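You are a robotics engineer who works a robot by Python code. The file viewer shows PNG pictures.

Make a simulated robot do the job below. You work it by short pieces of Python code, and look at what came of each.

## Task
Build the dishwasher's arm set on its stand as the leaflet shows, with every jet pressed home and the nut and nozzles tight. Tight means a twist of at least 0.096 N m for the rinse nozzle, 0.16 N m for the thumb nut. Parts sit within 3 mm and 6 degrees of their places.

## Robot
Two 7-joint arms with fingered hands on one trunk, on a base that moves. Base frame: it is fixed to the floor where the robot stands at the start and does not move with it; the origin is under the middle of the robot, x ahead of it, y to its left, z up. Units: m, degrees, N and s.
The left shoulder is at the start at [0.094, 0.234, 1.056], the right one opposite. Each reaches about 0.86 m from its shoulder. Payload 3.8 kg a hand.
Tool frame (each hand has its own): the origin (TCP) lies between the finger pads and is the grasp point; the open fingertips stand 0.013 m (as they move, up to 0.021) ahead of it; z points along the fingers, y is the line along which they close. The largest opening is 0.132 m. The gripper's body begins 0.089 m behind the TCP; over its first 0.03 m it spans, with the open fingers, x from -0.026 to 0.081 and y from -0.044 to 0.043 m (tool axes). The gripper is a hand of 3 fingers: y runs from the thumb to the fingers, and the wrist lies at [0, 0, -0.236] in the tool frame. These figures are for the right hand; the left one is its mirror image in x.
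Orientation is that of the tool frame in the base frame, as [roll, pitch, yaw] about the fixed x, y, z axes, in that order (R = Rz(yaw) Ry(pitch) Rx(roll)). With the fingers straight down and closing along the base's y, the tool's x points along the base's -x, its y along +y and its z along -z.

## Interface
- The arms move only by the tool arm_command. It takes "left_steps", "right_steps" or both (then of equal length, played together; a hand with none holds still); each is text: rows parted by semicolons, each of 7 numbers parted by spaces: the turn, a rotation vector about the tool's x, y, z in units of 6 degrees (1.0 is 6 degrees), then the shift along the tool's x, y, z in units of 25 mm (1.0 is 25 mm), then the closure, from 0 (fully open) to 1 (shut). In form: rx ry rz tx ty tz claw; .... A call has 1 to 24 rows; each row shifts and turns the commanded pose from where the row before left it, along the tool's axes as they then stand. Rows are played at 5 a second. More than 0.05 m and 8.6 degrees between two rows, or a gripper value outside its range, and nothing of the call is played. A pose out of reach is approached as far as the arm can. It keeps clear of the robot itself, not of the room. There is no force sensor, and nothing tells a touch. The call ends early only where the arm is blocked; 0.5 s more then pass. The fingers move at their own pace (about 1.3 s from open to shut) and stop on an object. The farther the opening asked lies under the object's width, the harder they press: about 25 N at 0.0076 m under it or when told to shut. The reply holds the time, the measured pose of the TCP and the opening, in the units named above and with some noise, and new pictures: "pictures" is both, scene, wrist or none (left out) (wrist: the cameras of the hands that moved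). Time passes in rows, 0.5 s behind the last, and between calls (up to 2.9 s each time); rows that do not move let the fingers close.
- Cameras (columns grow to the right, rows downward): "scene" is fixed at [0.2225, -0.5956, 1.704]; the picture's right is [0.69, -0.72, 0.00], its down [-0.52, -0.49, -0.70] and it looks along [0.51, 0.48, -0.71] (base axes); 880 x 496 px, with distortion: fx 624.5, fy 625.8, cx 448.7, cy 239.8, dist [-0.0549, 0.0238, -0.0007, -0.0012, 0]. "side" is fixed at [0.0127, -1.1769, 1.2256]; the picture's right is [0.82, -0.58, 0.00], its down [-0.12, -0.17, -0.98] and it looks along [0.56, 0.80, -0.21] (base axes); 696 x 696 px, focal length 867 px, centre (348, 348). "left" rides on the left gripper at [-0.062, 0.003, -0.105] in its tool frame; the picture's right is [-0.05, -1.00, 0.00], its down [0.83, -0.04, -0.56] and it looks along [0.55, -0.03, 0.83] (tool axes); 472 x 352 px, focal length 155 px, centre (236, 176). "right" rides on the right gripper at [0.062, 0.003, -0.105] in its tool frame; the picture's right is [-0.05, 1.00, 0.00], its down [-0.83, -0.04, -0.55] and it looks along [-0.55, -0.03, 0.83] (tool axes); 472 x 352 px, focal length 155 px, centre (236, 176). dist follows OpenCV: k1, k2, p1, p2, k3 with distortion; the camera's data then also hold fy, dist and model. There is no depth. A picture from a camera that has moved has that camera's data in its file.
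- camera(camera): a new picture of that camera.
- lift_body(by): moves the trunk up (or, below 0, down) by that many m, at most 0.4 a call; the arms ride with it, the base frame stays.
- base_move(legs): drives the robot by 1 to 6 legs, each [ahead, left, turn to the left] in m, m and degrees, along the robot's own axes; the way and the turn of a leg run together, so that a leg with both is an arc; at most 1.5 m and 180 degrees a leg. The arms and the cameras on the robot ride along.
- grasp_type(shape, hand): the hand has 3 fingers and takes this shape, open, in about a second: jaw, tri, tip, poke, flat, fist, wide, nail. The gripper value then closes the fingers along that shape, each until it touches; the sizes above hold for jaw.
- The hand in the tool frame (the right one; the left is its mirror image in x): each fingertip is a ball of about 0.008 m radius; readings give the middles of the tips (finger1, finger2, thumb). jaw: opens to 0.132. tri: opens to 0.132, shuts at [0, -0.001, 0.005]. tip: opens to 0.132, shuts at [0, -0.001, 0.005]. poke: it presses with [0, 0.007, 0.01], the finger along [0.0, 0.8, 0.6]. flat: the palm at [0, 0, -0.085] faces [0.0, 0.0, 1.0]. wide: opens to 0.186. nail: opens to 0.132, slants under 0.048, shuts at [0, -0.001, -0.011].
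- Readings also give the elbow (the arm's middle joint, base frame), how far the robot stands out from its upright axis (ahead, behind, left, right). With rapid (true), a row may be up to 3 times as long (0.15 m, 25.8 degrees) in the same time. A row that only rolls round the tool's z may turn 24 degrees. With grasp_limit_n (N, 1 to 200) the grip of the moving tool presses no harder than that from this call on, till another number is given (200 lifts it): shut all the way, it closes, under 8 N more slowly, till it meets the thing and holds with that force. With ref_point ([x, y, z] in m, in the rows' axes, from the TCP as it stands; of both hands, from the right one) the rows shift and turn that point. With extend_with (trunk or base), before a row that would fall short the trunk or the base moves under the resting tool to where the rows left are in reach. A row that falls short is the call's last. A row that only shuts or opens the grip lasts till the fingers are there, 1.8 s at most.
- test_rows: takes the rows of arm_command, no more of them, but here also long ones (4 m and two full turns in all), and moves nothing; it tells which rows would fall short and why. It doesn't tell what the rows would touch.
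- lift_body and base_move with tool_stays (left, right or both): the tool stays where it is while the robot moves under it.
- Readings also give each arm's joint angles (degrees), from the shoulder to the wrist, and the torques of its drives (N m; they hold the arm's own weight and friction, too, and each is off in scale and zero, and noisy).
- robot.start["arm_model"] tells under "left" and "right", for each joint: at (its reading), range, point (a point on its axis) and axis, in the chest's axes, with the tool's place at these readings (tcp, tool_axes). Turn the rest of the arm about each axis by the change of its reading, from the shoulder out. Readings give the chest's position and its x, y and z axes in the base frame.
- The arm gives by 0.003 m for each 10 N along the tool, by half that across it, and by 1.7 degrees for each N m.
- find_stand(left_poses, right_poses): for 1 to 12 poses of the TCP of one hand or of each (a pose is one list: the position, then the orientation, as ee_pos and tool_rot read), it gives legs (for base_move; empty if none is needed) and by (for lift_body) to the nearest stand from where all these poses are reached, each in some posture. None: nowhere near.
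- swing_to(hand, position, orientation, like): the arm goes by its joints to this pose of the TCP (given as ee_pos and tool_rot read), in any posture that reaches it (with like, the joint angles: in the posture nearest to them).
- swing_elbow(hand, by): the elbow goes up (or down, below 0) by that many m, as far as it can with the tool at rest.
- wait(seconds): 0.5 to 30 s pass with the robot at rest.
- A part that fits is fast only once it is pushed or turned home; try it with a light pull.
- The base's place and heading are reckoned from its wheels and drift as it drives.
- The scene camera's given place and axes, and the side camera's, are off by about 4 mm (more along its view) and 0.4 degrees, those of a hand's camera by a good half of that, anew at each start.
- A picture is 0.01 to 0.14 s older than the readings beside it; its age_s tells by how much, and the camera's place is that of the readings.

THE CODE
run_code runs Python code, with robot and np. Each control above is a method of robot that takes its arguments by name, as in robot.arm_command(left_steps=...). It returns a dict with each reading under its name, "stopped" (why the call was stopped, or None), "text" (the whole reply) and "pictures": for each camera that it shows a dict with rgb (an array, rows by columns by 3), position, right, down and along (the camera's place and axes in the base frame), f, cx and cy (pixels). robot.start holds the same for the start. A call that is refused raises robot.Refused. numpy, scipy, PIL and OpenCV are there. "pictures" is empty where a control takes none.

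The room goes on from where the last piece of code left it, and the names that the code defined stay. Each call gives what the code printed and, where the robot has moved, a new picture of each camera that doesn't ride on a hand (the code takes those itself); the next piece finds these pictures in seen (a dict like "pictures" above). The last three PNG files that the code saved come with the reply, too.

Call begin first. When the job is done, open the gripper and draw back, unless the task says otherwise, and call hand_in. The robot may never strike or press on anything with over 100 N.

Request:
begin()

```text
The code runs in /workdir/runs/start0.
time_s: 0.0
left_ee_pos: [0.4298, 0.0899, 1.002]
left_tool_rot: [-180.0, -0.1, -180.0]
left_opening: 0.1321
left_shape: jaw
left_fingertips: [[-0.0129, 0.0743, 0.0059], [0.0122, 0.0738, 0.0043], [0.0002, -0.0747, 0.0041]]
left_joint angles: [120.0, 54.8, -51.3, 109.0, -71.8, 111.6, -3.6]
left_joint torques: [13.83, 1.79, 4.76, 0.0, -0.17, -0.01, -0.07]
left_elbow: [0.3845, 0.3583, 1.121]
right_ee_pos: [0.3228, -0.1837, 1.0964]
right_tool_rot: [-180.0, 0.2, 179.9]
right_opening: 0.1317
right_shape: jaw
right_fingertips: [[0.0119, 0.074, 0.005], [-0.0114, 0.0749, 0.0046], [0.0008, -0.0756, 0.0044]]
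right_joint angles: [28.0, 146.1, 39.2, 113.1, -28.7, 89.9, 142.5]
right_joint torques: [4.65, 2.92, 2.41, -6.49, 0.02, 0.07, -0.14]
right_elbow: [0.1326, -0.4132, 1.305]
trunk travel left (down, up): [-0.35, 0.132]
robot x, y, heading: [0.0035, 0.0025, 0.1]
stands out: [0.518, 0.28, 0.429, 0.487]
chest position: [0.0463, 0.0003, 1.0499]
chest axes: [[0.874, 0.0, -0.4859], [0.0, 1.0, 0.0], [0.4859, 0.0, 0.874]]
at 0 s; pictures: scene, side
```

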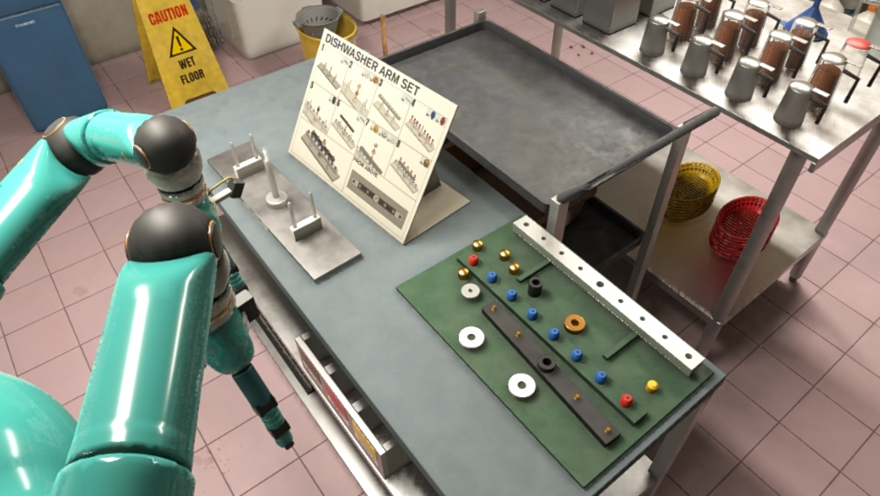

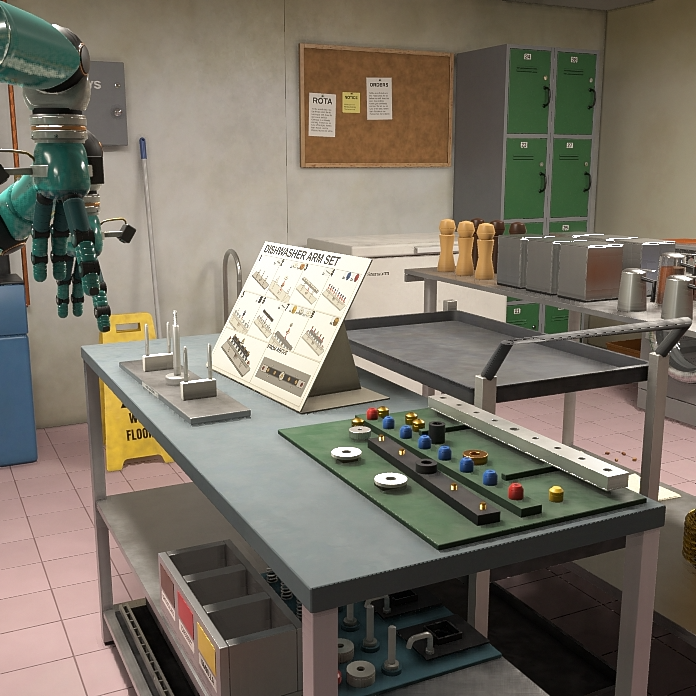

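```python
import numpy as np, cv2, json, time
from PIL import Image
for k,v in robot.start.items():
    if k not in('pictures','text'): print(k, v)
for k,v in robot.start['pictures'].items():
    print(k,{a:(b if a!='rgb' else b.shape) for a,b in v.items()})
r=robot.camera(camera='left'); print(r['text']); L=r['pictures']['left']
print({a:(b if a!='rgb' else b.shape) for a,b in L.items()})
r=robot.camera(camera='right'); R=r['pictures']['right']
Image.fromarray(np.hstack([L['rgb'],R['rgb']])).resize((1888,704),Image.LANCZOS).save('a.png')
S=robot.start['pictures']['scene']['rgb']
Image.fromarray(S[10:260,270:480]).resize((1050,1250),Image.LANCZOS).save('b.png')
Image.fromarray(S[200:496,380:740]).resize((1440,1184),Image.LANCZOS).save('c.png')
```

```text
stopped None
time_s 0.0
left_ee_pos [0.4298, 0.0899, 1.002]
left_tool_rot [-180.0, -0.1, -180.0]
left_opening 0.1321
left_shape jaw
left_fingertips [[-0.0129, 0.0743, 0.0059], [0.0122, 0.0738, 0.0043], [0.0002, -0.0747, 0.0041]]
left_joint angles [120.0, 54.8, -51.3, 109.0, -71.8, 111.6, -3.6]
left_joint torques [13.83, 1.79, 4.76, 0.0, -0.17, -0.01, -0.07]
left_elbow [0.3845, 0.3583, 1.121]
right_ee_pos [0.3228, -0.1837, 1.0964]
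right_tool_rot [-180.0, 0.2, 179.9]
right_opening 0.1317
right_shape jaw
right_fingertips [[0.0119, 0.074, 0.005], [-0.0114, 0.0749, 0.0046], [0.0008, -0.0756, 0.0044]]
right_joint angles [28.0, 146.1, 39.2, 113.1, -28.7, 89.9, 142.5]
right_joint torques [4.65, 2.92, 2.41, -6.49, 0.02, 0.07, -0.14]
right_elbow [0.1326, -0.4132, 1.305]
trunk travel left (down, up) [-0.35, 0.132]
robot x, y, heading [0.0035, 0.0025, 0.1]
stands out [0.518, 0.28, 0.429, 0.487]
chest position [0.0463, 0.0003, 1.0499]
chest axes [[0.874, 0.0, -0.4859], [0.0, 1.0, 0.0], [0.4859, 0.0, 0.874]]
arm_model {'left': {'at': [120.03, 54.83, -51.32, 108.95, -71.76, 111.6, -3.57], 'range': [[-66.0, 170.0], [-23.0, 147.0], [-147.0, 147.0], [2.0, 144.0], [-164.0, 164.0], [-115.0, 115.0], [-172.0, 172.0]], 'point': [[0.02, 0.1739, 0.0], [0.0377, 0.2339, 0.0292], [0.104, 0.279, 0.0833], [0.2616, 0.3599, 0.2261], [0.2696, 0.2767, 0.2805], [0.2437, 0.0889, 0.3513], [0.2704, 0.0889, 0.3033]], 'axis': [[0.0, -0.9553, -0.2955], [-0.5004, -0.2559, 0.8271], [-0.6856, -0.4664, -0.559], [0.7211, -0.3295, -0.6094], [0.1281, 0.9279, -0.3501], [0.8724, 0.0625, 0.4848], [-0.4858, 0.0002, 0.8741]], 'slides': [False, False, False, False, False, False, False], 'tcp': [0.3585, 0.0889, 0.1448], 'tool_axes': [[-0.8741, -0.0002, -0.4858], [-0.0001, 1.0, -0.0003], [0.4858, -0.0002, -0.8741]]}, 'right': {'at': [28.0, 146.1, 39.15, 113.09, -28.74, 89.88, 142.5], 'range': [[-66.0, 170.0], [-23.0, 147.0], [-147.0, 147.0], [2.0, 144.0], [-164.0, 164.0], [-115.0, 115.0], [-172.0, 172.0]], 'point': [[0.02, -0.1739, 0.0], [0.0296, -0.2422, 0.0023], [0.0011, -0.2983, 0.0758], [-0.052, -0.4109, 0.2663], [-0.004, -0.344, 0.3226], [0.1039, -0.1836, 0.3824], [0.1307, -0.1836, 0.3343]], 'axis': [[0.0, -0.9553, 0.2955], [-0.883, -0.1387, -0.4485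], [-0.2948, -0.5795, 0.7598], [-0.8407, 0.5352, 0.0819], [0.5334, 0.7927, 0.2953], [-0.6924, 0.6097, -0.3858], [0.487, 0.0003, -0.8734]], 'slides': [False, False, False, False, False, False, False], 'tcp': [0.219, -0.1835, 0.1759], 'tool_axes': [[-0.8734, 0.0011, -0.487], [0.0008, 1.0, 0.0008], [0.487, 0.0003, -0.8734]]}}
scene {'position': array([ 0.2225, -0.5956,  1.704 ]), 'right': array([ 0.6908, -0.723 ,  0.    ]), 'down': array([-0.5165, -0.4935, -0.6998]), 'along': array([ 0.5059,  0.4834, -0.7144]), 'f': 624.5, 'cx': 448.7, 'cy': 239.8, 'fy': 625.8, 'dist': array([-0.0549,  0.0238, -0.0007, -0.0012,  0.    ]), 'model': 'radial', 'age_s': 0.042, 'rgb': (496, 880, 3)}
right {'position': array([ 0.2603, -0.1787,  1.2019]), 'right': array([5.340e-02, 9.986e-01, 8.000e-04]), 'down': array([ 0.8299, -0.0448,  0.5561]), 'along': array([ 0.5553, -0.0291, -0.831 ]), 'f': 155.2, 'cx': 236.0, 'cy': 176.0, 'age_s': 0.049, 'rgb': (352, 472, 3)}
left {'position': array([0.4927, 0.0929, 1.1063]), 'right': array([ 5.260e-02, -9.986e-01,  7.000e-04]), 'down': array([-0.8301, -0.0434,  0.5558]), 'along': array([-0.555 , -0.0298, -0.8312]), 'f': 155.2, 'cx': 236.0, 'cy': 176.0, 'age_s': 0.025, 'rgb': (352, 472, 3)}
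side {'position': array([ 0.0127, -1.1769,  1.2256]), 'right': array([ 0.8167, -0.577 ,  0.    ]), 'down': array([-0.122 , -0.1727, -0.9774]), 'along': array([ 0.564 ,  0.7983, -0.2114]), 'f': 866.7, 'cx': 348.0, 'cy': 348.0, 'age_s': 0.033, 'rgb': (696, 696, 3)}
taken
{'position': array([0.4927, 0.0929, 1.1063]), 'right': array([ 5.260e-02, -9.986e-01,  7.000e-04]), 'down': array([-0.8301, -0.0434,  0.5558]), 'along': array([-0.555 , -0.0298, -0.8312]), 'f': 155.2, 'cx': 236.0, 'cy': 176.0, 'age_s': 0.025, 'rgb': (352, 472, 3)}
at 0 s; pictures: a.png, b.png, c.png
```

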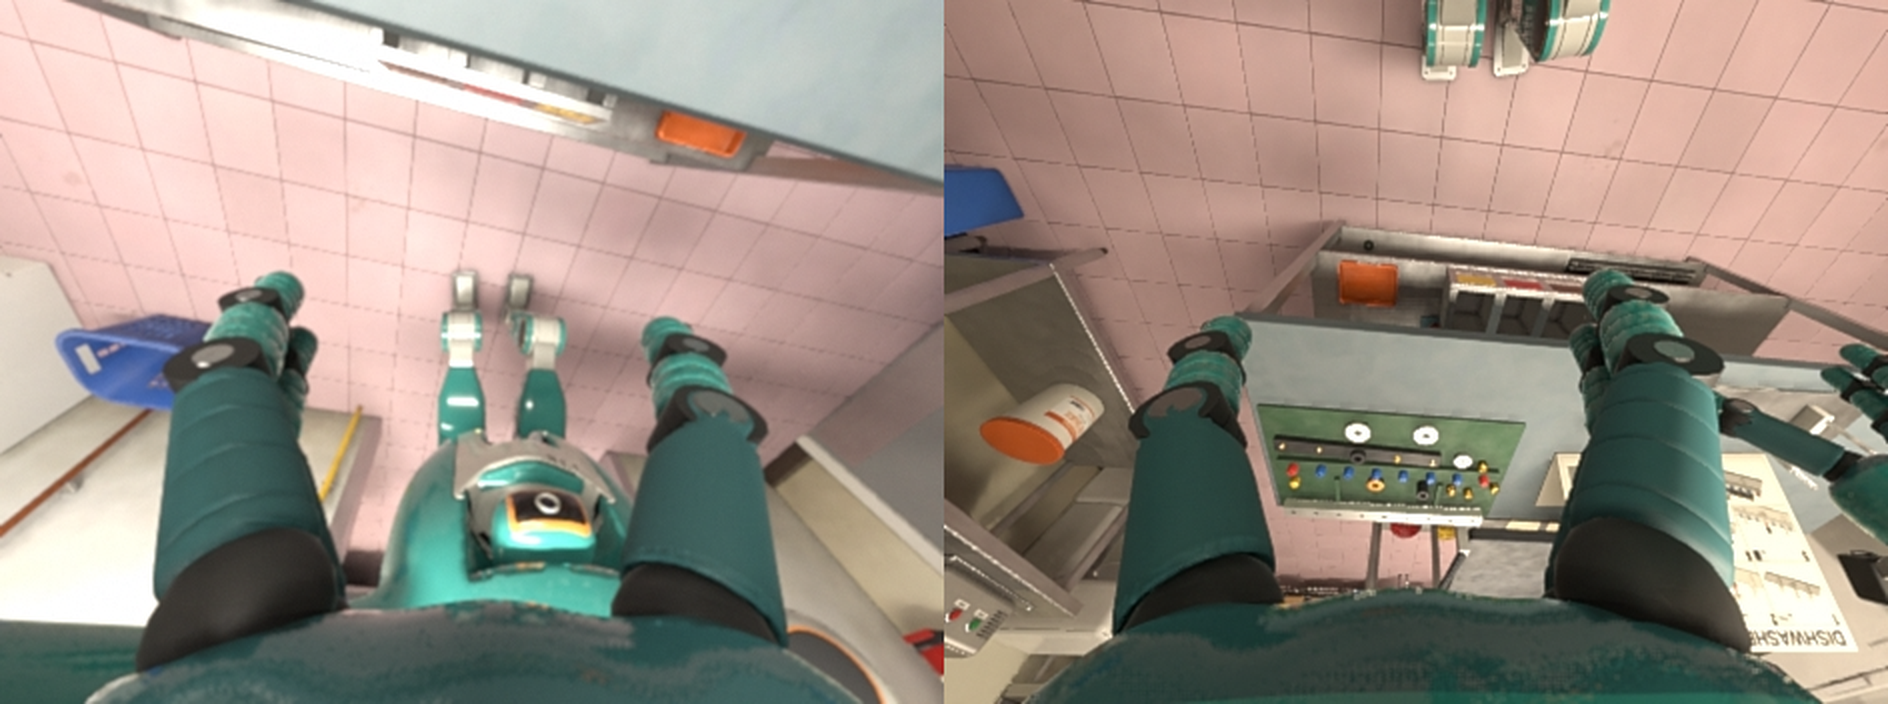

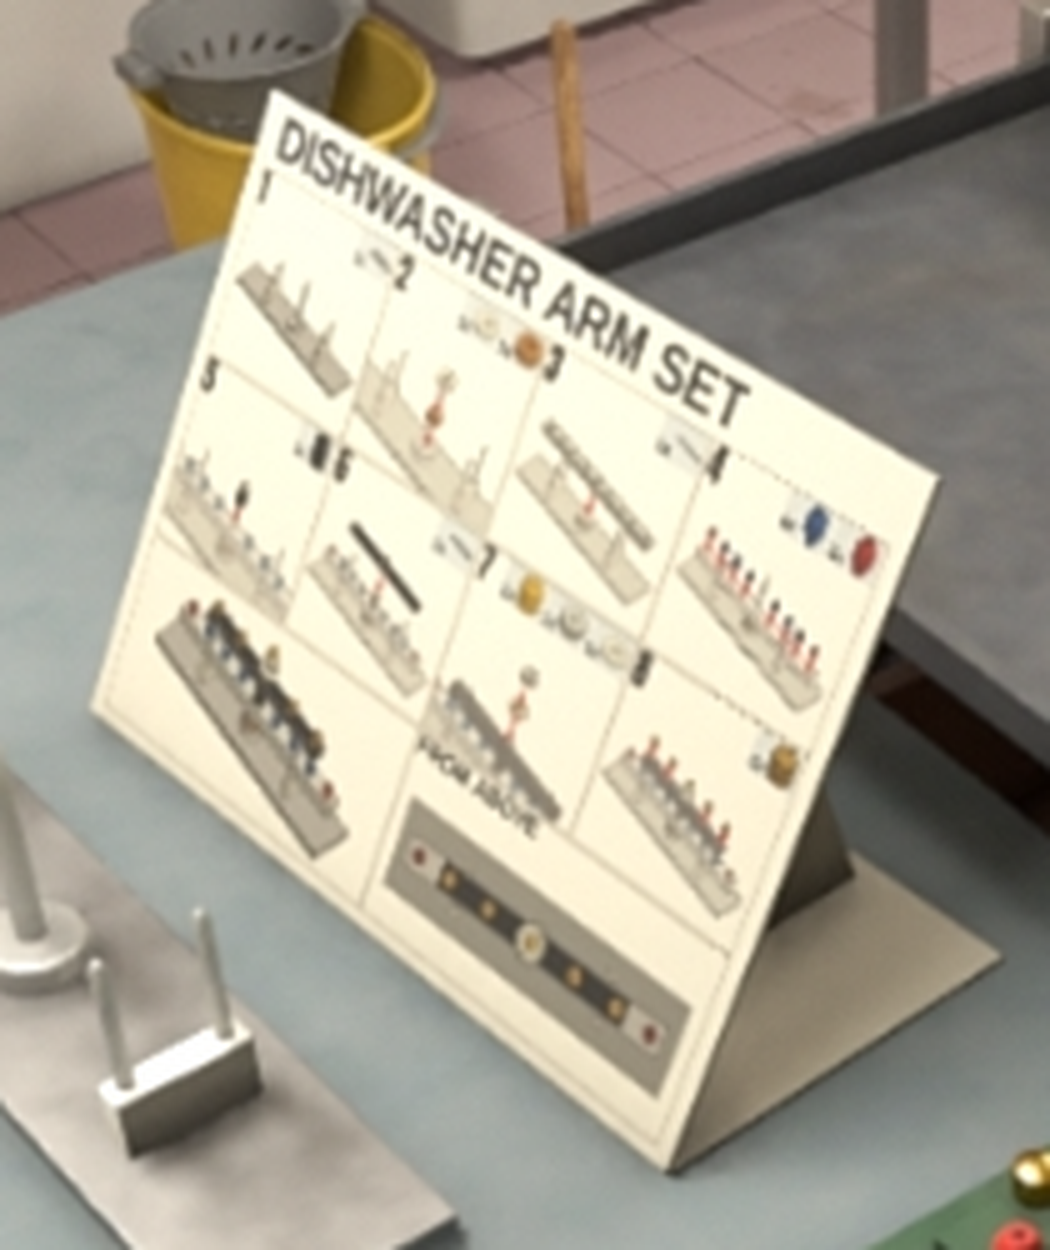

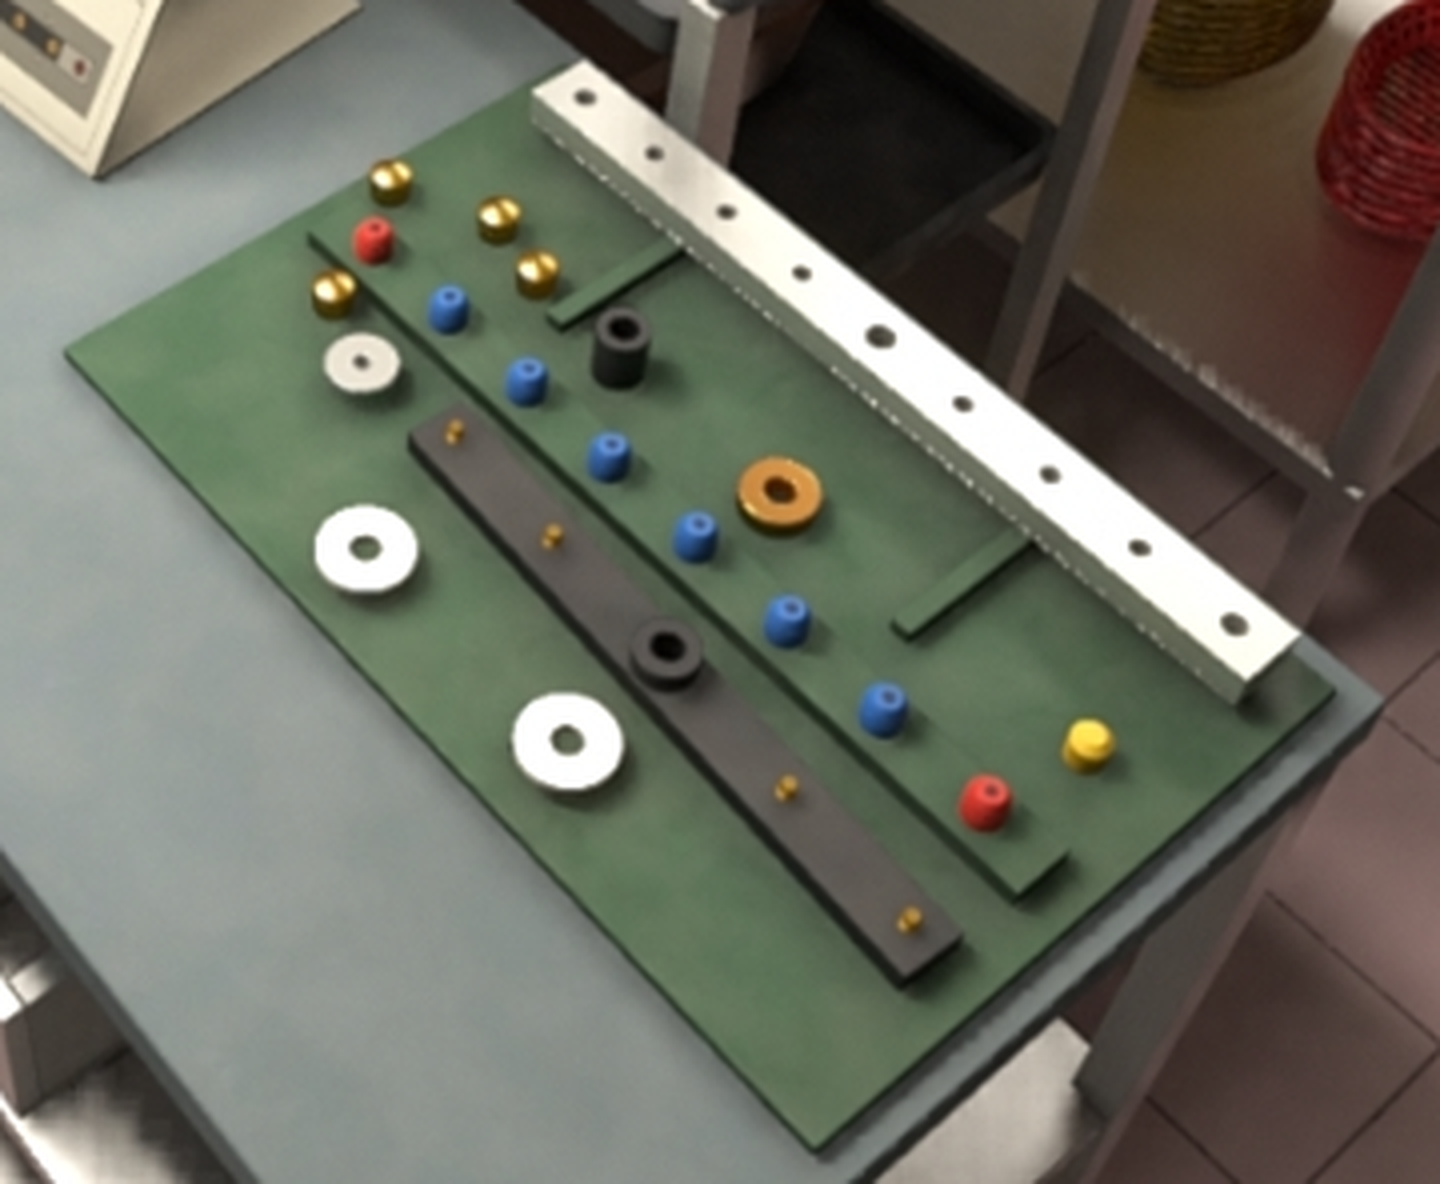

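```python
from scipy.spatial.transform import Rotation as Rot
np.set_printoptions(precision=4,suppress=True,linewidth=160)
def camK(c):
    return np.array([[c['f'],0,c['cx']],[0,c.get('fy',c['f']),c['cy']],[0,0,1.]])
def camR(c):
    M=np.array([c['right'],c['down'],c['along']],float)
    u,_,vt=np.linalg.svd(M); return u@vt
def proj(c,P):
    P=np.atleast_2d(np.array(P,float)); X=(P-np.array(c['position']))@camR(c).T
    d=np.array(c.get('dist',np.zeros(5)),float)
    uv,_=cv2.projectPoints(X,np.zeros(3),np.zeros(3),camK(c),d)
    return uv.reshape(-1,2)
def ray(c,uv):
    d=np.array(c.get('dist',np.zeros(5)),float)
    n=cv2.undistortPoints(np.array(uv,float).reshape(1,1,2),camK(c),d).ravel()
    v=camR(c).T@np.array([n[0],n[1],1]); return np.array(c['position'],float),v/np.linalg.norm(v)
def onz(c,uv,z):
    o,v=ray(c,uv); return o+v*(z-o[2])/v[2]
def tri(obs):
    A=np.zeros((3,3));b=np.zeros(3);rs=[]
    for c,uv in obs:
        o,v=ray(c,uv);M=np.eye(3)-np.outer(v,v);A+=M;b+=M@o;rs.append((o,M))
    p=np.linalg.solve(A,b)
    return p,[round(float(np.linalg.norm(M@(p-o))),4) for o,M in rs]
def zoom(c,box,s,name,grid=10,pts=None):
    rgb=c['rgb'] if isinstance(c,dict) else c
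    x0,y0,x1,y1=[int(a) for a in box]
    x0=max(0,x0);y0=max(0,y0);x1=min(rgb.shape[1],x1);y1=min(rgb.shape[0],y1)
    im=cv2.resize(np.ascontiguousarray(rgb[y0:y1,x0:x1]),None,fx=s,fy=s,interpolation=cv2.INTER_CUBIC)
    if grid:
        for x in range((x0//grid+1)*grid,x1,grid):
            X=int((x-x0+.5)*s); cv2.line(im,(X,0),(X,8),(255,255,0),1)
            if (x//grid)%2==0: cv2.putText(im,str(x),(X-12,20),0,.4,(255,255,0),1)
        for y in range((y0//grid+1)*grid,y1,grid):
            Y=int((y-y0+.5)*s); cv2.line(im,(0,Y),(8,Y),(255,255,0),1)
            if (y//grid)%2==0: cv2.putText(im,str(y),(10,Y+4),0,.4,(255,255,0),1)
    if pts is not None:
        for u,v in pts:
            cv2.drawMarker(im,(int((u-x0+.5)*s),int((v-y0+.5)*s)),(255,0,255),cv2.MARKER_CROSS,9,1)
    if name: Image.fromarray(im).save(name)
    return im
SC0=robot.start['pictures']['scene'];SD0=robot.start['pictures']['side']
zoom(SD0,(270,380,670,560),4,'a.png')
zoom(SD0,(100,230,400,440),5,'b.png')
zoom(SC0,(190,120,380,290),7,'c.png')
```

```text
at 0 s; pictures: a.png, b.png, c.png
```

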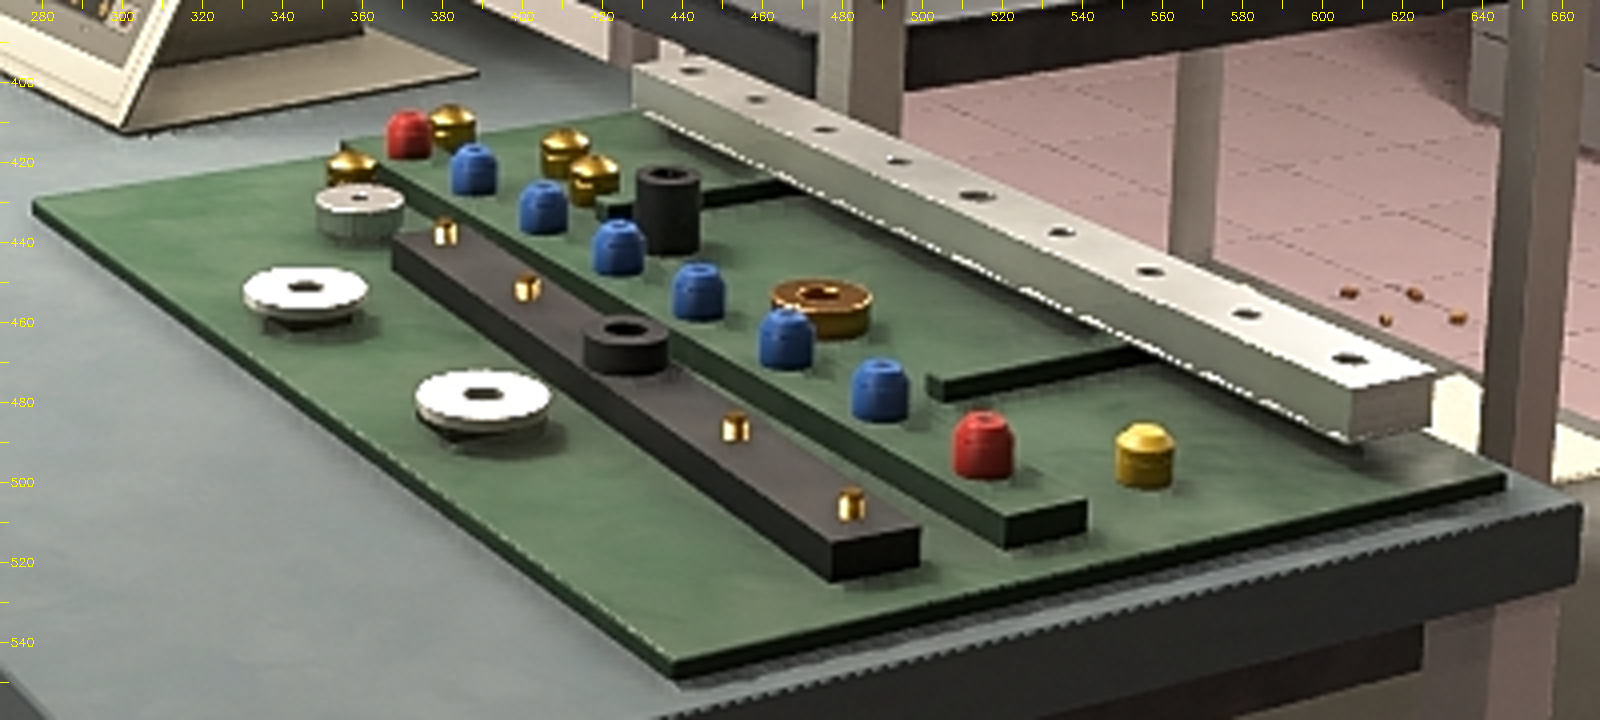

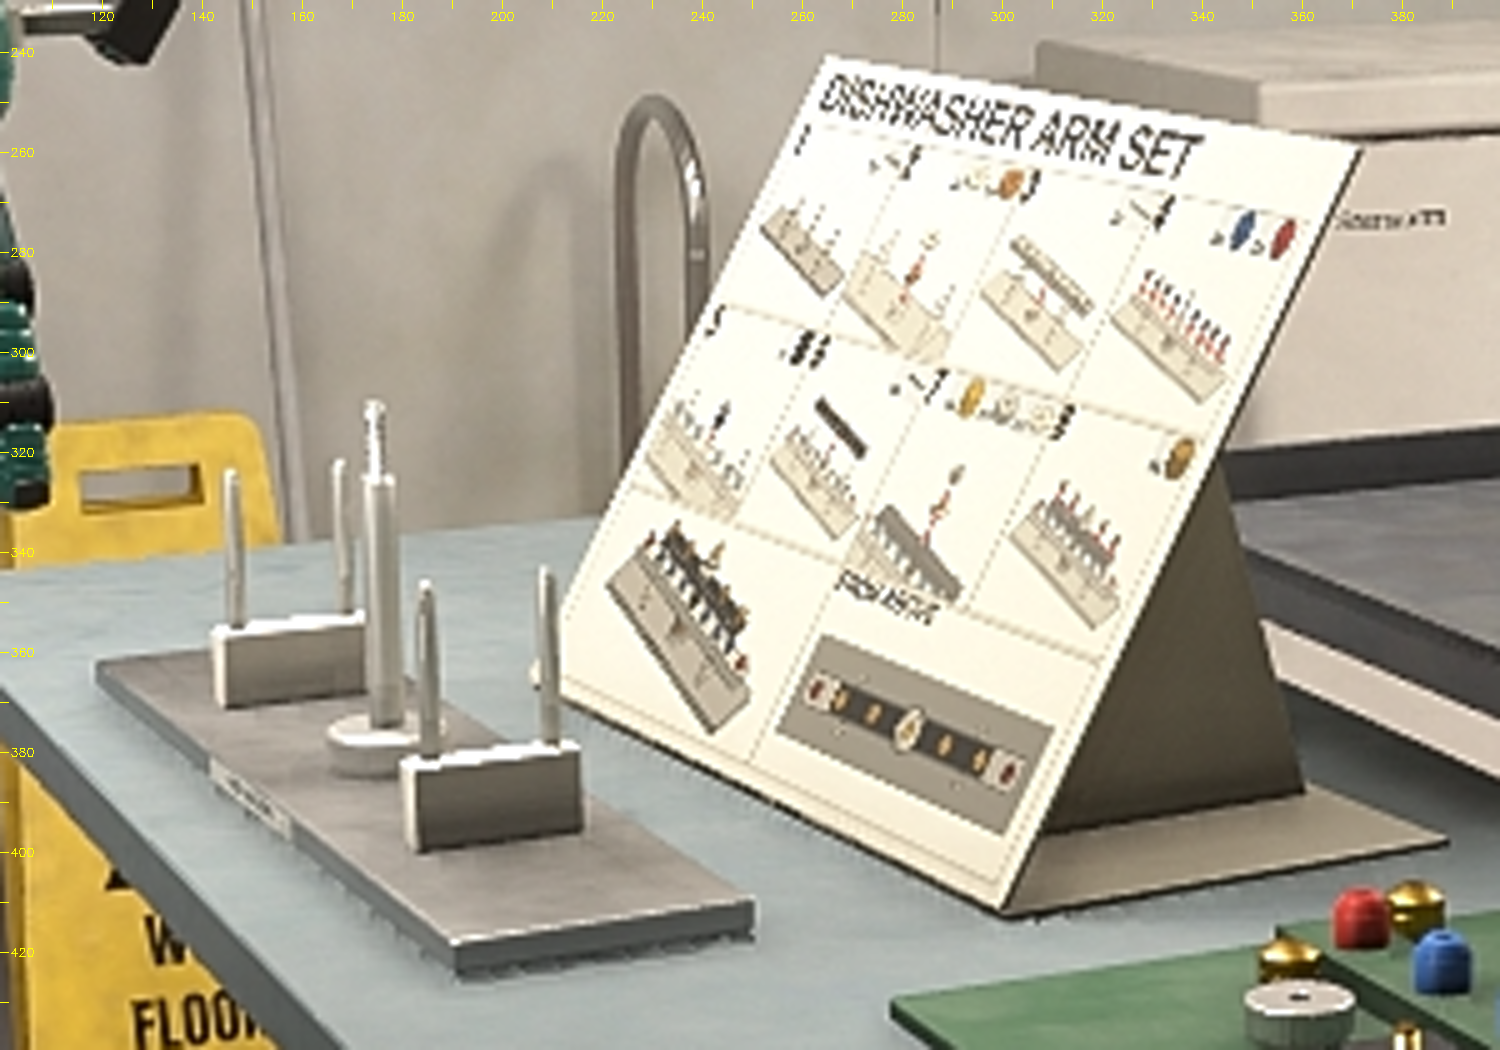

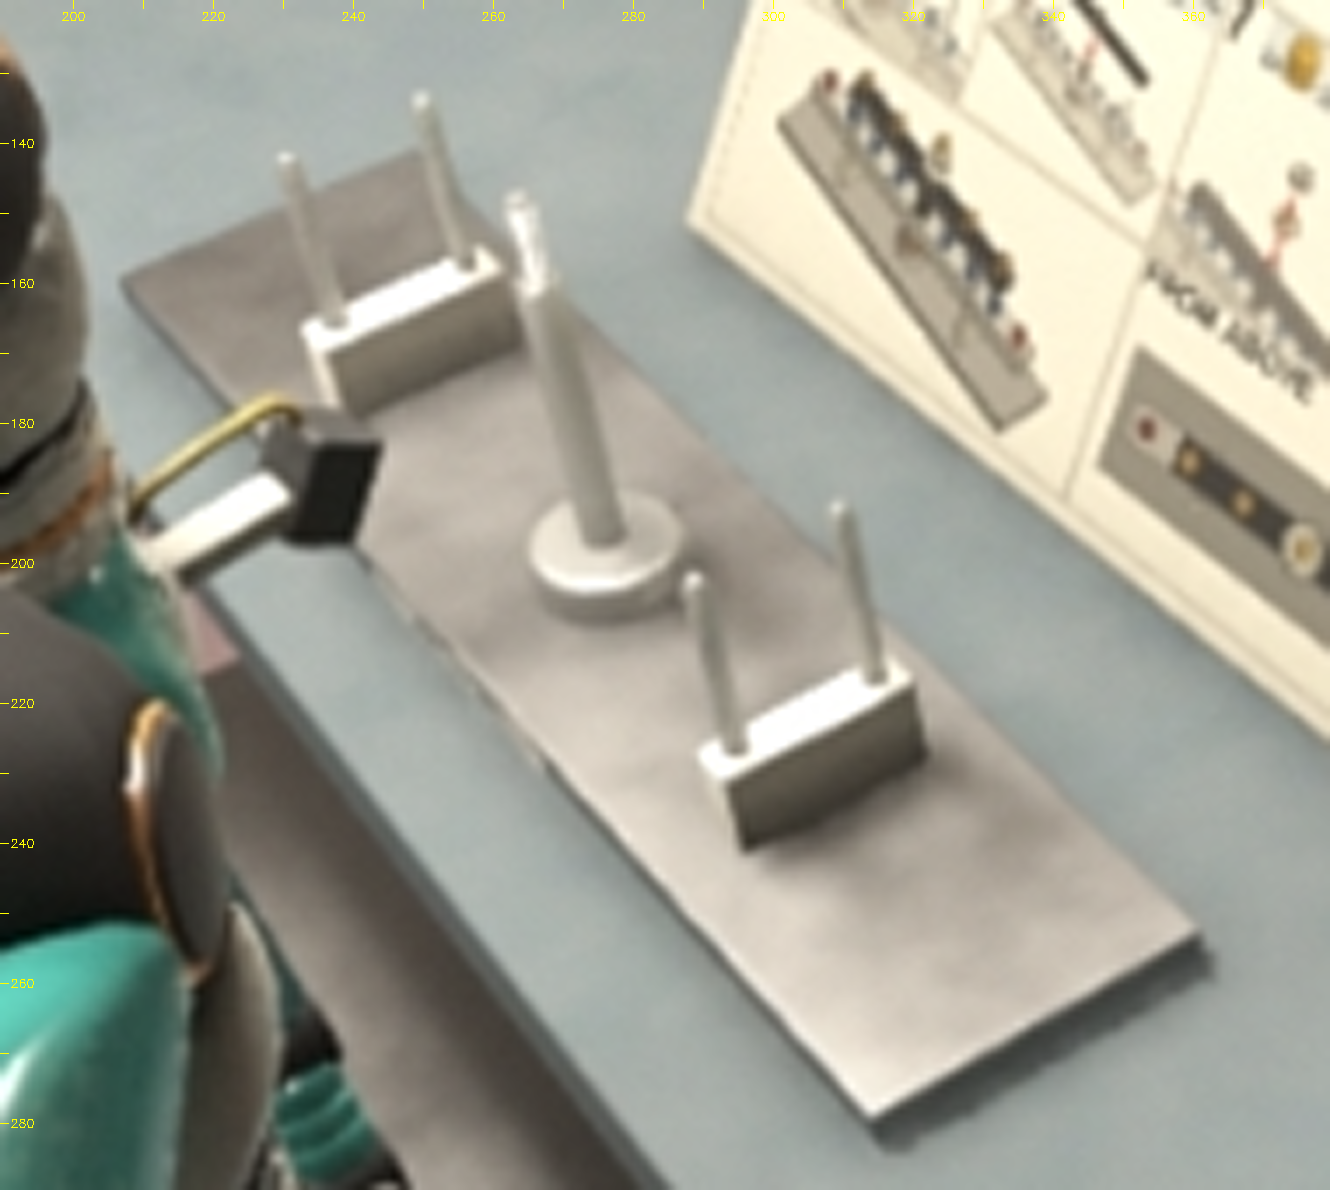

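```python
def z2p(x,y,x0,y0,s): return (x0+x/s-.5,y0+y/s-.5)
scA=lambda x,y:z2p(x,y,380,200,4); sdA=lambda x,y:z2p(x,y,270,380,4)
scB=lambda x,y:z2p(x,y,190,120,7); sdB=lambda x,y:z2p(x,y,100,230,5)
scL=lambda x,y:z2p(x,y,270,10,5)
pairs={
'mat_nl':(scA(65,352),sdA(32,203)),'mat_nr':(scA(817,1147),sdA(675,663)),'mat_fr':(scA(1335,688),sdA(1505,474)),
'wash1':(scA(366,548),sdA(305,286)),'wash2':(scA(567,740),sdA(483,394)),'nut':(scA(361,361),sdA(359,197)),
'spacer':(scA(623,327),sdA(668,174)),'bush':(scA(780,489),sdA(821,292)),'cap':(scA(1091,736),sdA(1146,428)),
'hub':(scA(667,647),sdA(624,328)),
'stud1':(scA(457,427),sdA(446,221)),'stud2':(scA(554,531),sdA(527,277)),'stud3':(scA(788,783),sdA(735,416)),'stud4':(scA(912,915),sdA(851,491)),
'h1':(scA(585,97),sdA(692,71)),'h2':(scA(654,153),sdA(756,99)),'h3':(scA(726,212),sdA(825,129)),'h4':(scA(802,273),sdA(898,161)),'hc':(scA(880,336),sdA(977,195)),'h5':(scA(962,404),sdA(1061,232)),'h6':(scA(1049,474),sdA(1150,271)),'h7':(scA(1140,547),sdA(1246,314)),'h8':(scA(1234,624),sdA(1350,359)),
'j1':(scA(375,227),sdA(409,113)),'j2':(scA(450,295),sdA(474,147)),'j3':(scA(528,367),sdA(544,184)),'j4':(scA(612,442),sdA(619,223)),'j5':(scA(699,523),sdA(699,267)),'j6':(scA(791,607),sdA(787,313)),'j7':(scA(888,696),sdA(881,363)),'j8':(scA(991,790),sdA(984,417)),
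'n1':(scA(392,172),sdA(452,106)),'n2':(scA(500,209),sdA(566,130)),'n3':(scA(539,263),sdA(595,157)),'n4':(scA(334,283),sdA(352,152)),
'spin_top':(scB(518,200),sdB(375,403)),'spin_sh':(scB(538,283),sdB(379,480)),'spin_base':(scB(605,538),sdB(386,728)),
'p1':(scB(288,157),sdB(231,470)),'p2':(scB(422,96),sdB(340,460)),'p3':(scB(693,577),sdB(425,581)),'p4':(scB(840,505),sdB(546,566)),
'p1b':(scB(337,322),sdB(236,627)),'p2b':(scB(467,263),sdB(346,614)),'p3b':(scB(735,749),sdB(430,757)),'p4b':(scB(877,679),sdB(551,743)),
'pl_nr':(scB(873,1115),sdB(455,944)),'pl_fr':(scB(1198,933),sdB(753,901)),'pl_nl':(scB(122,280),sdB(97,662)),
'lf_tl':(scL(274,90),sdB(826,56)),'lf_tr':(scL(938,477),sdB(1360,148)),'lf_br':(scL(668,1170),sdB(1000,908)),'lf_bl':(scL(90,708),sdB(532,680)),
'tab_fr':(scA(1385,703),sdA(1582,505)),
}
P0={}
for k,(a,b) in pairs.items():
    p,e=tri([(SC0,a),(SD0,b)]);P0[k]=p;print(k,p,e)
```

```text
mat_nl [0.7075 0.0076 0.7909] [0.0002, 0.0002]
mat_nr [ 0.6363 -0.477   0.7911] [0.0012, 0.0012]
mat_fr [ 0.9555 -0.524   0.7898] [0.0001, 0.0001]
wash1 [ 0.7138 -0.1796  0.8064] [0.0005, 0.0005]
wash2 [ 0.7    -0.3041  0.8057] [0.0005, 0.0005]
nut [ 0.7901 -0.1075  0.8081] [0.0, 0.0]
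spacer [ 0.8804 -0.1897  0.8222] [0.0001, 0.0001]
bush [ 0.8664 -0.2921  0.8053] [0.0, 0.0]
cap [ 0.8487 -0.4624  0.8101] [0.0006, 0.0006]
hub [ 0.7561 -0.3108  0.8196] [0.0004, 0.0004]
stud1 [ 0.7871 -0.1686  0.8148] [0.0001, 0.0001]
stud2 [ 0.7728 -0.2366  0.8141] [0.0005, 0.0005]
stud3 [ 0.7416 -0.3841  0.8138] [0.0005, 0.0005]
stud4 [ 0.7268 -0.4536  0.8146] [0.0006, 0.0006]
h1 [ 0.9884 -0.0807  0.8222] [0.0004, 0.0004]
h2 [ 0.9805 -0.1307  0.8225] [0.0002, 0.0002]
h3 [ 0.9727 -0.1808  0.8227] [0.0003, 0.0003]
h4 [ 0.9652 -0.2308  0.8229] [0.0001, 0.0001]
hc [ 0.9585 -0.2801  0.8226] [0.0003, 0.0003]
h5 [ 0.9507 -0.3302  0.8225] [0.0005, 0.0005]
h6 [ 0.9432 -0.3803  0.8227] [0.0002, 0.0002]
h7 [ 0.9362 -0.4301  0.8223] [0.0001, 0.0001]
h8 [ 0.9289 -0.4799  0.8223] [0.0001, 0.0001]
j1 [ 0.8472 -0.0642  0.823 ] [0.0001, 0.0001]
j2 [ 0.8391 -0.1189  0.8231] [0.0, 0.0]
j3 [ 0.831  -0.1734  0.8228] [0.0001, 0.0001]
j4 [ 0.8231 -0.2282  0.8231] [0.0001, 0.0001]
j5 [ 0.8145 -0.2831  0.8226] [0.0002, 0.0002]
j6 [ 0.8066 -0.3378  0.8225] [0.0001, 0.0001]
j7 [ 0.7982 -0.3926  0.8225] [0.0002, 0.0002]
j8 [ 0.7899 -0.4475  0.8226] [0.0002, 0.0002]
n1 [ 0.888  -0.0397  0.8134] [0.0006, 0.0006]
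n2 [ 0.9063 -0.0945  0.8127] [0.0006, 0.0006]
n3 [ 0.892  -0.1309  0.8125] [0.0004, 0.0004]
n4 [ 0.8144 -0.0684  0.8127] [0.0005, 0.0005]
spin_top [0.6909 0.3639 0.9435] [0.0004, 0.0004]
spin_sh [0.6911 0.3646 0.9131] [0.0008, 0.0008]
spin_base [0.6905 0.3647 0.8143] [0.0, 0.0]
p1 [0.6819 0.4901 0.8989] [0.0005, 0.0005]
p2 [0.7285 0.4872 0.8986] [0.0005, 0.0005]
p3 [0.6536 0.2419 0.8991] [0.0004, 0.0004]
p4 [0.6989 0.2355 0.9003] [0.0001, 0.0001]
p1b [0.6824 0.493  0.8324] [0.0, 0.0]
p2b [0.7283 0.4874 0.833 ] [0.0004, 0.0004]
p3b [0.6528 0.2413 0.8339] [0.0, 0.0]
p4b [0.6987 0.2353 0.8338] [0.0002, 0.0002]
pl_nr [0.6103 0.1322 0.7976] [0.0003, 0.0003]
pl_fr [0.7175 0.1195 0.7976] [0.0004, 0.0004]
pl_nl [0.6635 0.6076 0.7982] [0.0007, 0.0007]
lf_tl [0.9687 0.4962 1.0526] [0.0009, 0.0009]
lf_tr [0.9496 0.0766 1.0513] [0.0006, 0.0006]
lf_br [0.7973 0.0825 0.7906] [0.0003, 0.0003]
lf_bl [0.8209 0.508  0.7877] [0.0017, 0.0017]
tab_fr [ 0.9704 -0.5432  0.7817] [0.0005, 0.0005]
at 0 s; pictures: none, as the robot has not moved
```

```python
for uv in [(437,494),(281,287),(222,205)]: print(onz(SC0,uv,0.786))
for uv in [(311,592),(81,347),(664,506)]: print(onz(SD0,uv,0.786))
def tryit(f,**k):
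    try:
        r=f(**k); return r
    except robot.Refused as e:
        print('REFUSED',e); return None
D=[180,0,180];D0=[180,0,0]
for nm,kw in {'right all':dict(right_poses=[[0.69,0.365,0.95]+D,[0.85,-0.46,0.81]+D,[0.96,-0.28,0.81]+D,[0.715,0.565,0.87]+D]),
  'left all':dict(left_poses=[[0.69,0.365,0.95]+D,[0.85,-0.46,0.81]+D,[0.96,-0.28,0.81]+D,[0.715,0.565,0.87]+D]),
  'left most':dict(left_poses=[[0.69,0.365,0.95]+D,[0.80,-0.39,0.81]+D,[0.9,-0.1,0.81]+D,[0.715,0.565,0.87]+D]),
  'right parts':dict(right_poses=[[0.85,-0.46,0.81]+D,[0.96,-0.28,0.81]+D,[0.89,-0.04,0.81]+D]),
  'right stand':dict(right_poses=[[0.69,0.365,0.95]+D,[0.665,0.165,0.87]+D,[0.715,0.565,0.87]+D]),
  'both':dict(right_poses=[[0.85,-0.46,0.81]+D,[0.96,-0.28,0.81]+D,[0.89,-0.04,0.81]+D],left_poses=[[0.69,0.365,0.95]+D,[0.665,0.165,0.87]+D,[0.715,0.565,0.87]+D]),
  }.items():
    r=tryit(robot.find_stand,**kw)
    print(nm, r and r['text'])
```

```text
[ 0.4803 -0.3255  0.786 ]
[0.5583 0.171  0.786 ]
[0.6066 0.4579 0.786 ]
[ 0.4597 -0.4774  0.786 ]
[0.666  0.8638 0.786 ]
[ 0.96   -0.5491  0.786 ]
right all legs: None
by: None
left all legs: None
by: None
left most legs: [[0.225, 0.0, 0.0], [0.0, 0.0, -60.0]]
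by: 0.0
right parts legs: [[0.225, -0.075, 0.0], [0.0, 0.0, 60.0]]
by: 0.0
right stand legs: [[0.225, 0.45, 0.0], [0.0, 0.0, 15.0]]
by: 0.0
both legs: [[0.225, 0.075, 0.0], [0.0, 0.0, 30.0]]
by: 0.0
at 0 s; pictures: scene, side
```

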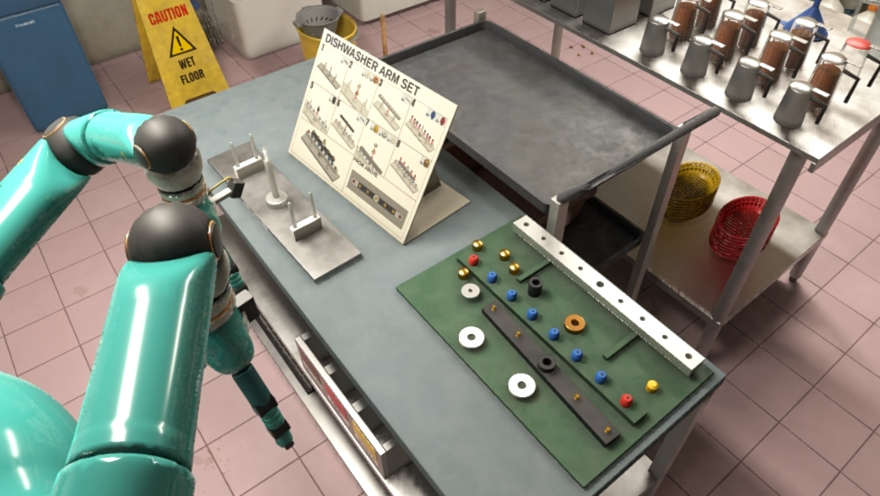

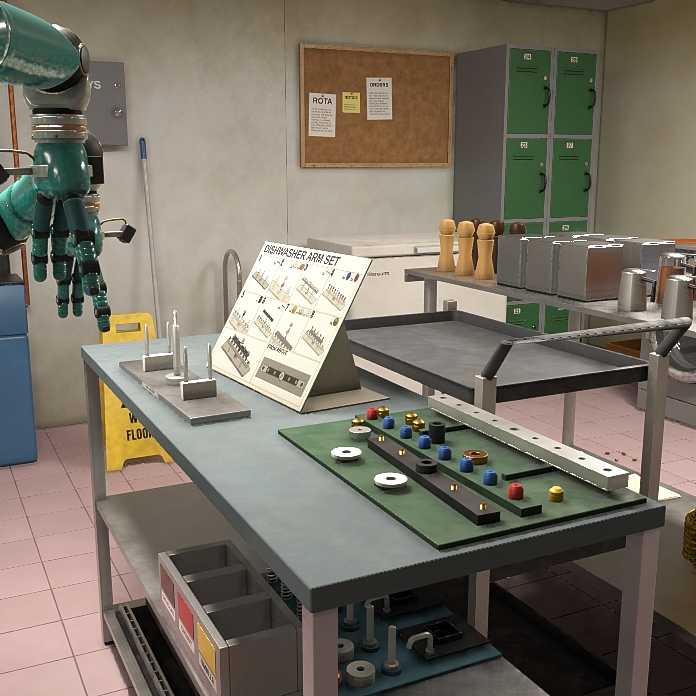

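```python
AM=robot.start['arm_model']
def fk(hand,q):
    m=AM[hand];R=np.eye(3);t=np.zeros(3);ax=[];pt=[]
    for i in range(7):
        a=np.array(m['axis'][i]);a/=np.linalg.norm(a);p=np.array(m['point'][i])
        ax.append(R@a);pt.append(R@p+t)
        Ri=Rot.from_rotvec(a*np.radians(q[i]-m['at'][i])).as_matrix()
        t=R@(p-Ri@p)+t;R=R@Ri
    return R@np.array(m['tcp'])+t,R@np.array(m['tool_axes']).T,np.array(ax),np.array(pt)
def chest(s): return np.array(s['chest position']),np.array(s['chest axes']).T
def rpy(a): return Rot.from_euler('xyz',a,degrees=True).as_matrix()
def torpy(R): return Rot.from_matrix(R).as_euler('xyz',degrees=True)
ST={'s':robot.start}
def upd(r):
    if r and 'left_ee_pos' in r: ST['s']=r
    return r
def pose(h,s=None):
    s=s or ST['s']; return np.array(s[h+'_ee_pos']),rpy(s[h+'_tool_rot'])
s=robot.start
for h in('left','right'):
    p,R,ax,pt=fk(h,s[h+'_joint angles']);cp,cR=chest(s)
    print(h,cR@p+cp,torpy(cR@R),(cR@pt.T).T+cp)
for i in range(5):
    r=upd(robot.wait(seconds=0.5));print(r['time_s'],r['left_ee_pos'],r['left_tool_rot'],r['right_ee_pos'],r['right_tool_rot'],r['robot x, y, heading'],r['chest position'],r['right_joint torques'],r['right_opening'])
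print(r['text'])
```

```text
left [0.4299 0.0891 1.0021] [-179.9951    0.0188  179.9286] [[0.0638 0.1742 1.0402]
 [0.0934 0.2342 1.0571]
 [0.1777 0.2793 1.0721]
 [0.3849 0.3601 1.1202]
 [0.4182 0.2768 1.1639]
 [0.4298 0.089  1.2383]
 [0.4298 0.089  1.1834]]
right [ 0.3229 -0.183   1.0973] [179.9753   0.0515 179.9824] [[ 0.0638 -0.1736  1.0402]
 [ 0.0733 -0.2419  1.0375]
 [ 0.0841 -0.298   1.1156]
 [ 0.1302 -0.4106  1.3079]
 [ 0.1995 -0.3436  1.3338]
 [ 0.3227 -0.1831  1.3337]
 [ 0.3227 -0.1831  1.2787]]
0.5 [0.4298, 0.0899, 1.0019] [-180.0, -0.1, -180.0] [0.3229, -0.1837, 1.0964] [-180.0, 0.2, 179.9] [0.0035, 0.0025, 0.1] [0.0463, 0.0003, 1.0499] [4.71, 2.97, 2.36, -6.58, 0.04, 0.09, -0.14] 0.1317
1.0 [0.4298, 0.0899, 1.002] [-180.0, -0.1, -180.0] [0.3229, -0.1837, 1.0964] [-180.0, 0.2, 179.9] [0.0035, 0.0025, 0.1] [0.0463, 0.0003, 1.0499] [4.69, 2.94, 2.41, -6.49, 0.02, 0.07, -0.13] 0.1317
1.5 [0.4298, 0.0899, 1.002] [-180.0, -0.1, -180.0] [0.3229, -0.1837, 1.0964] [-180.0, 0.2, 179.9] [0.0035, 0.0025, 0.1] [0.0463, 0.0003, 1.0499] [4.64, 2.92, 2.43, -6.52, 0.02, 0.07, -0.14] 0.1317
2.0 [0.4298, 0.0899, 1.002] [-180.0, -0.1, -180.0] [0.3228, -0.1837, 1.0964] [-180.0, 0.2, 179.9] [0.0035, 0.0025, 0.1] [0.0463, 0.0003, 1.0499] [4.61, 3.0, 2.4, -6.51, -0.01, 0.07, -0.13] 0.1317
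2.5 [0.4298, 0.0899, 1.002] [-180.0, -0.1, -180.0] [0.3229, -0.1837, 1.0964] [-180.0, 0.2, 179.9] [0.0035, 0.0025, 0.1] [0.0463, 0.0003, 1.0499] [4.67, 2.96, 2.41, -6.49, 0.03, 0.06, -0.13] 0.1317
time_s: 2.5
left_ee_pos: [0.4298, 0.0899, 1.002]
left_tool_rot: [-180.0, -0.1, -180.0]
left_opening: 0.1321
left_shape: jaw
left_fingertips: [[-0.0129, 0.0743, 0.0059], [0.0122, 0.0738, 0.0043], [0.0002, -0.0747, 0.0041]]
left_joint angles: [120.0, 54.8, -51.3, 109.0, -71.8, 111.6, -3.6]
left_joint torques: [13.41, 1.59, 4.74, -0.28, -0.17, 0.03, -0.08]
left_elbow: [0.3845, 0.3583, 1.121]
right_ee_pos: [0.3229, -0.1837, 1.0964]
right_tool_rot: [-180.0, 0.2, 179.9]
right_opening: 0.1317
right_shape: jaw
right_fingertips: [[0.0119, 0.074, 0.005], [-0.0114, 0.0749, 0.0046], [0.0008, -0.0756, 0.0044]]
right_joint angles: [28.0, 146.1, 39.2, 113.1, -28.7, 89.9, 142.5]
right_joint torques: [4.67, 2.96, 2.41, -6.49, 0.03, 0.06, -0.13]
right_elbow: [0.1326, -0.4132, 1.305]
trunk travel left (down, up): [-0.35, 0.132]
robot x, y, heading: [0.0035, 0.0025, 0.1]
stands out: [0.518, 0.28, 0.429, 0.487]
chest position: [0.0463, 0.0003, 1.0499]
chest axes: [[0.874, 0.0, -0.4859], [0.0, 1.0, 0.0], [0.4859, 0.0, 0.874]]
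at 3 s; pictures: scene, side
```

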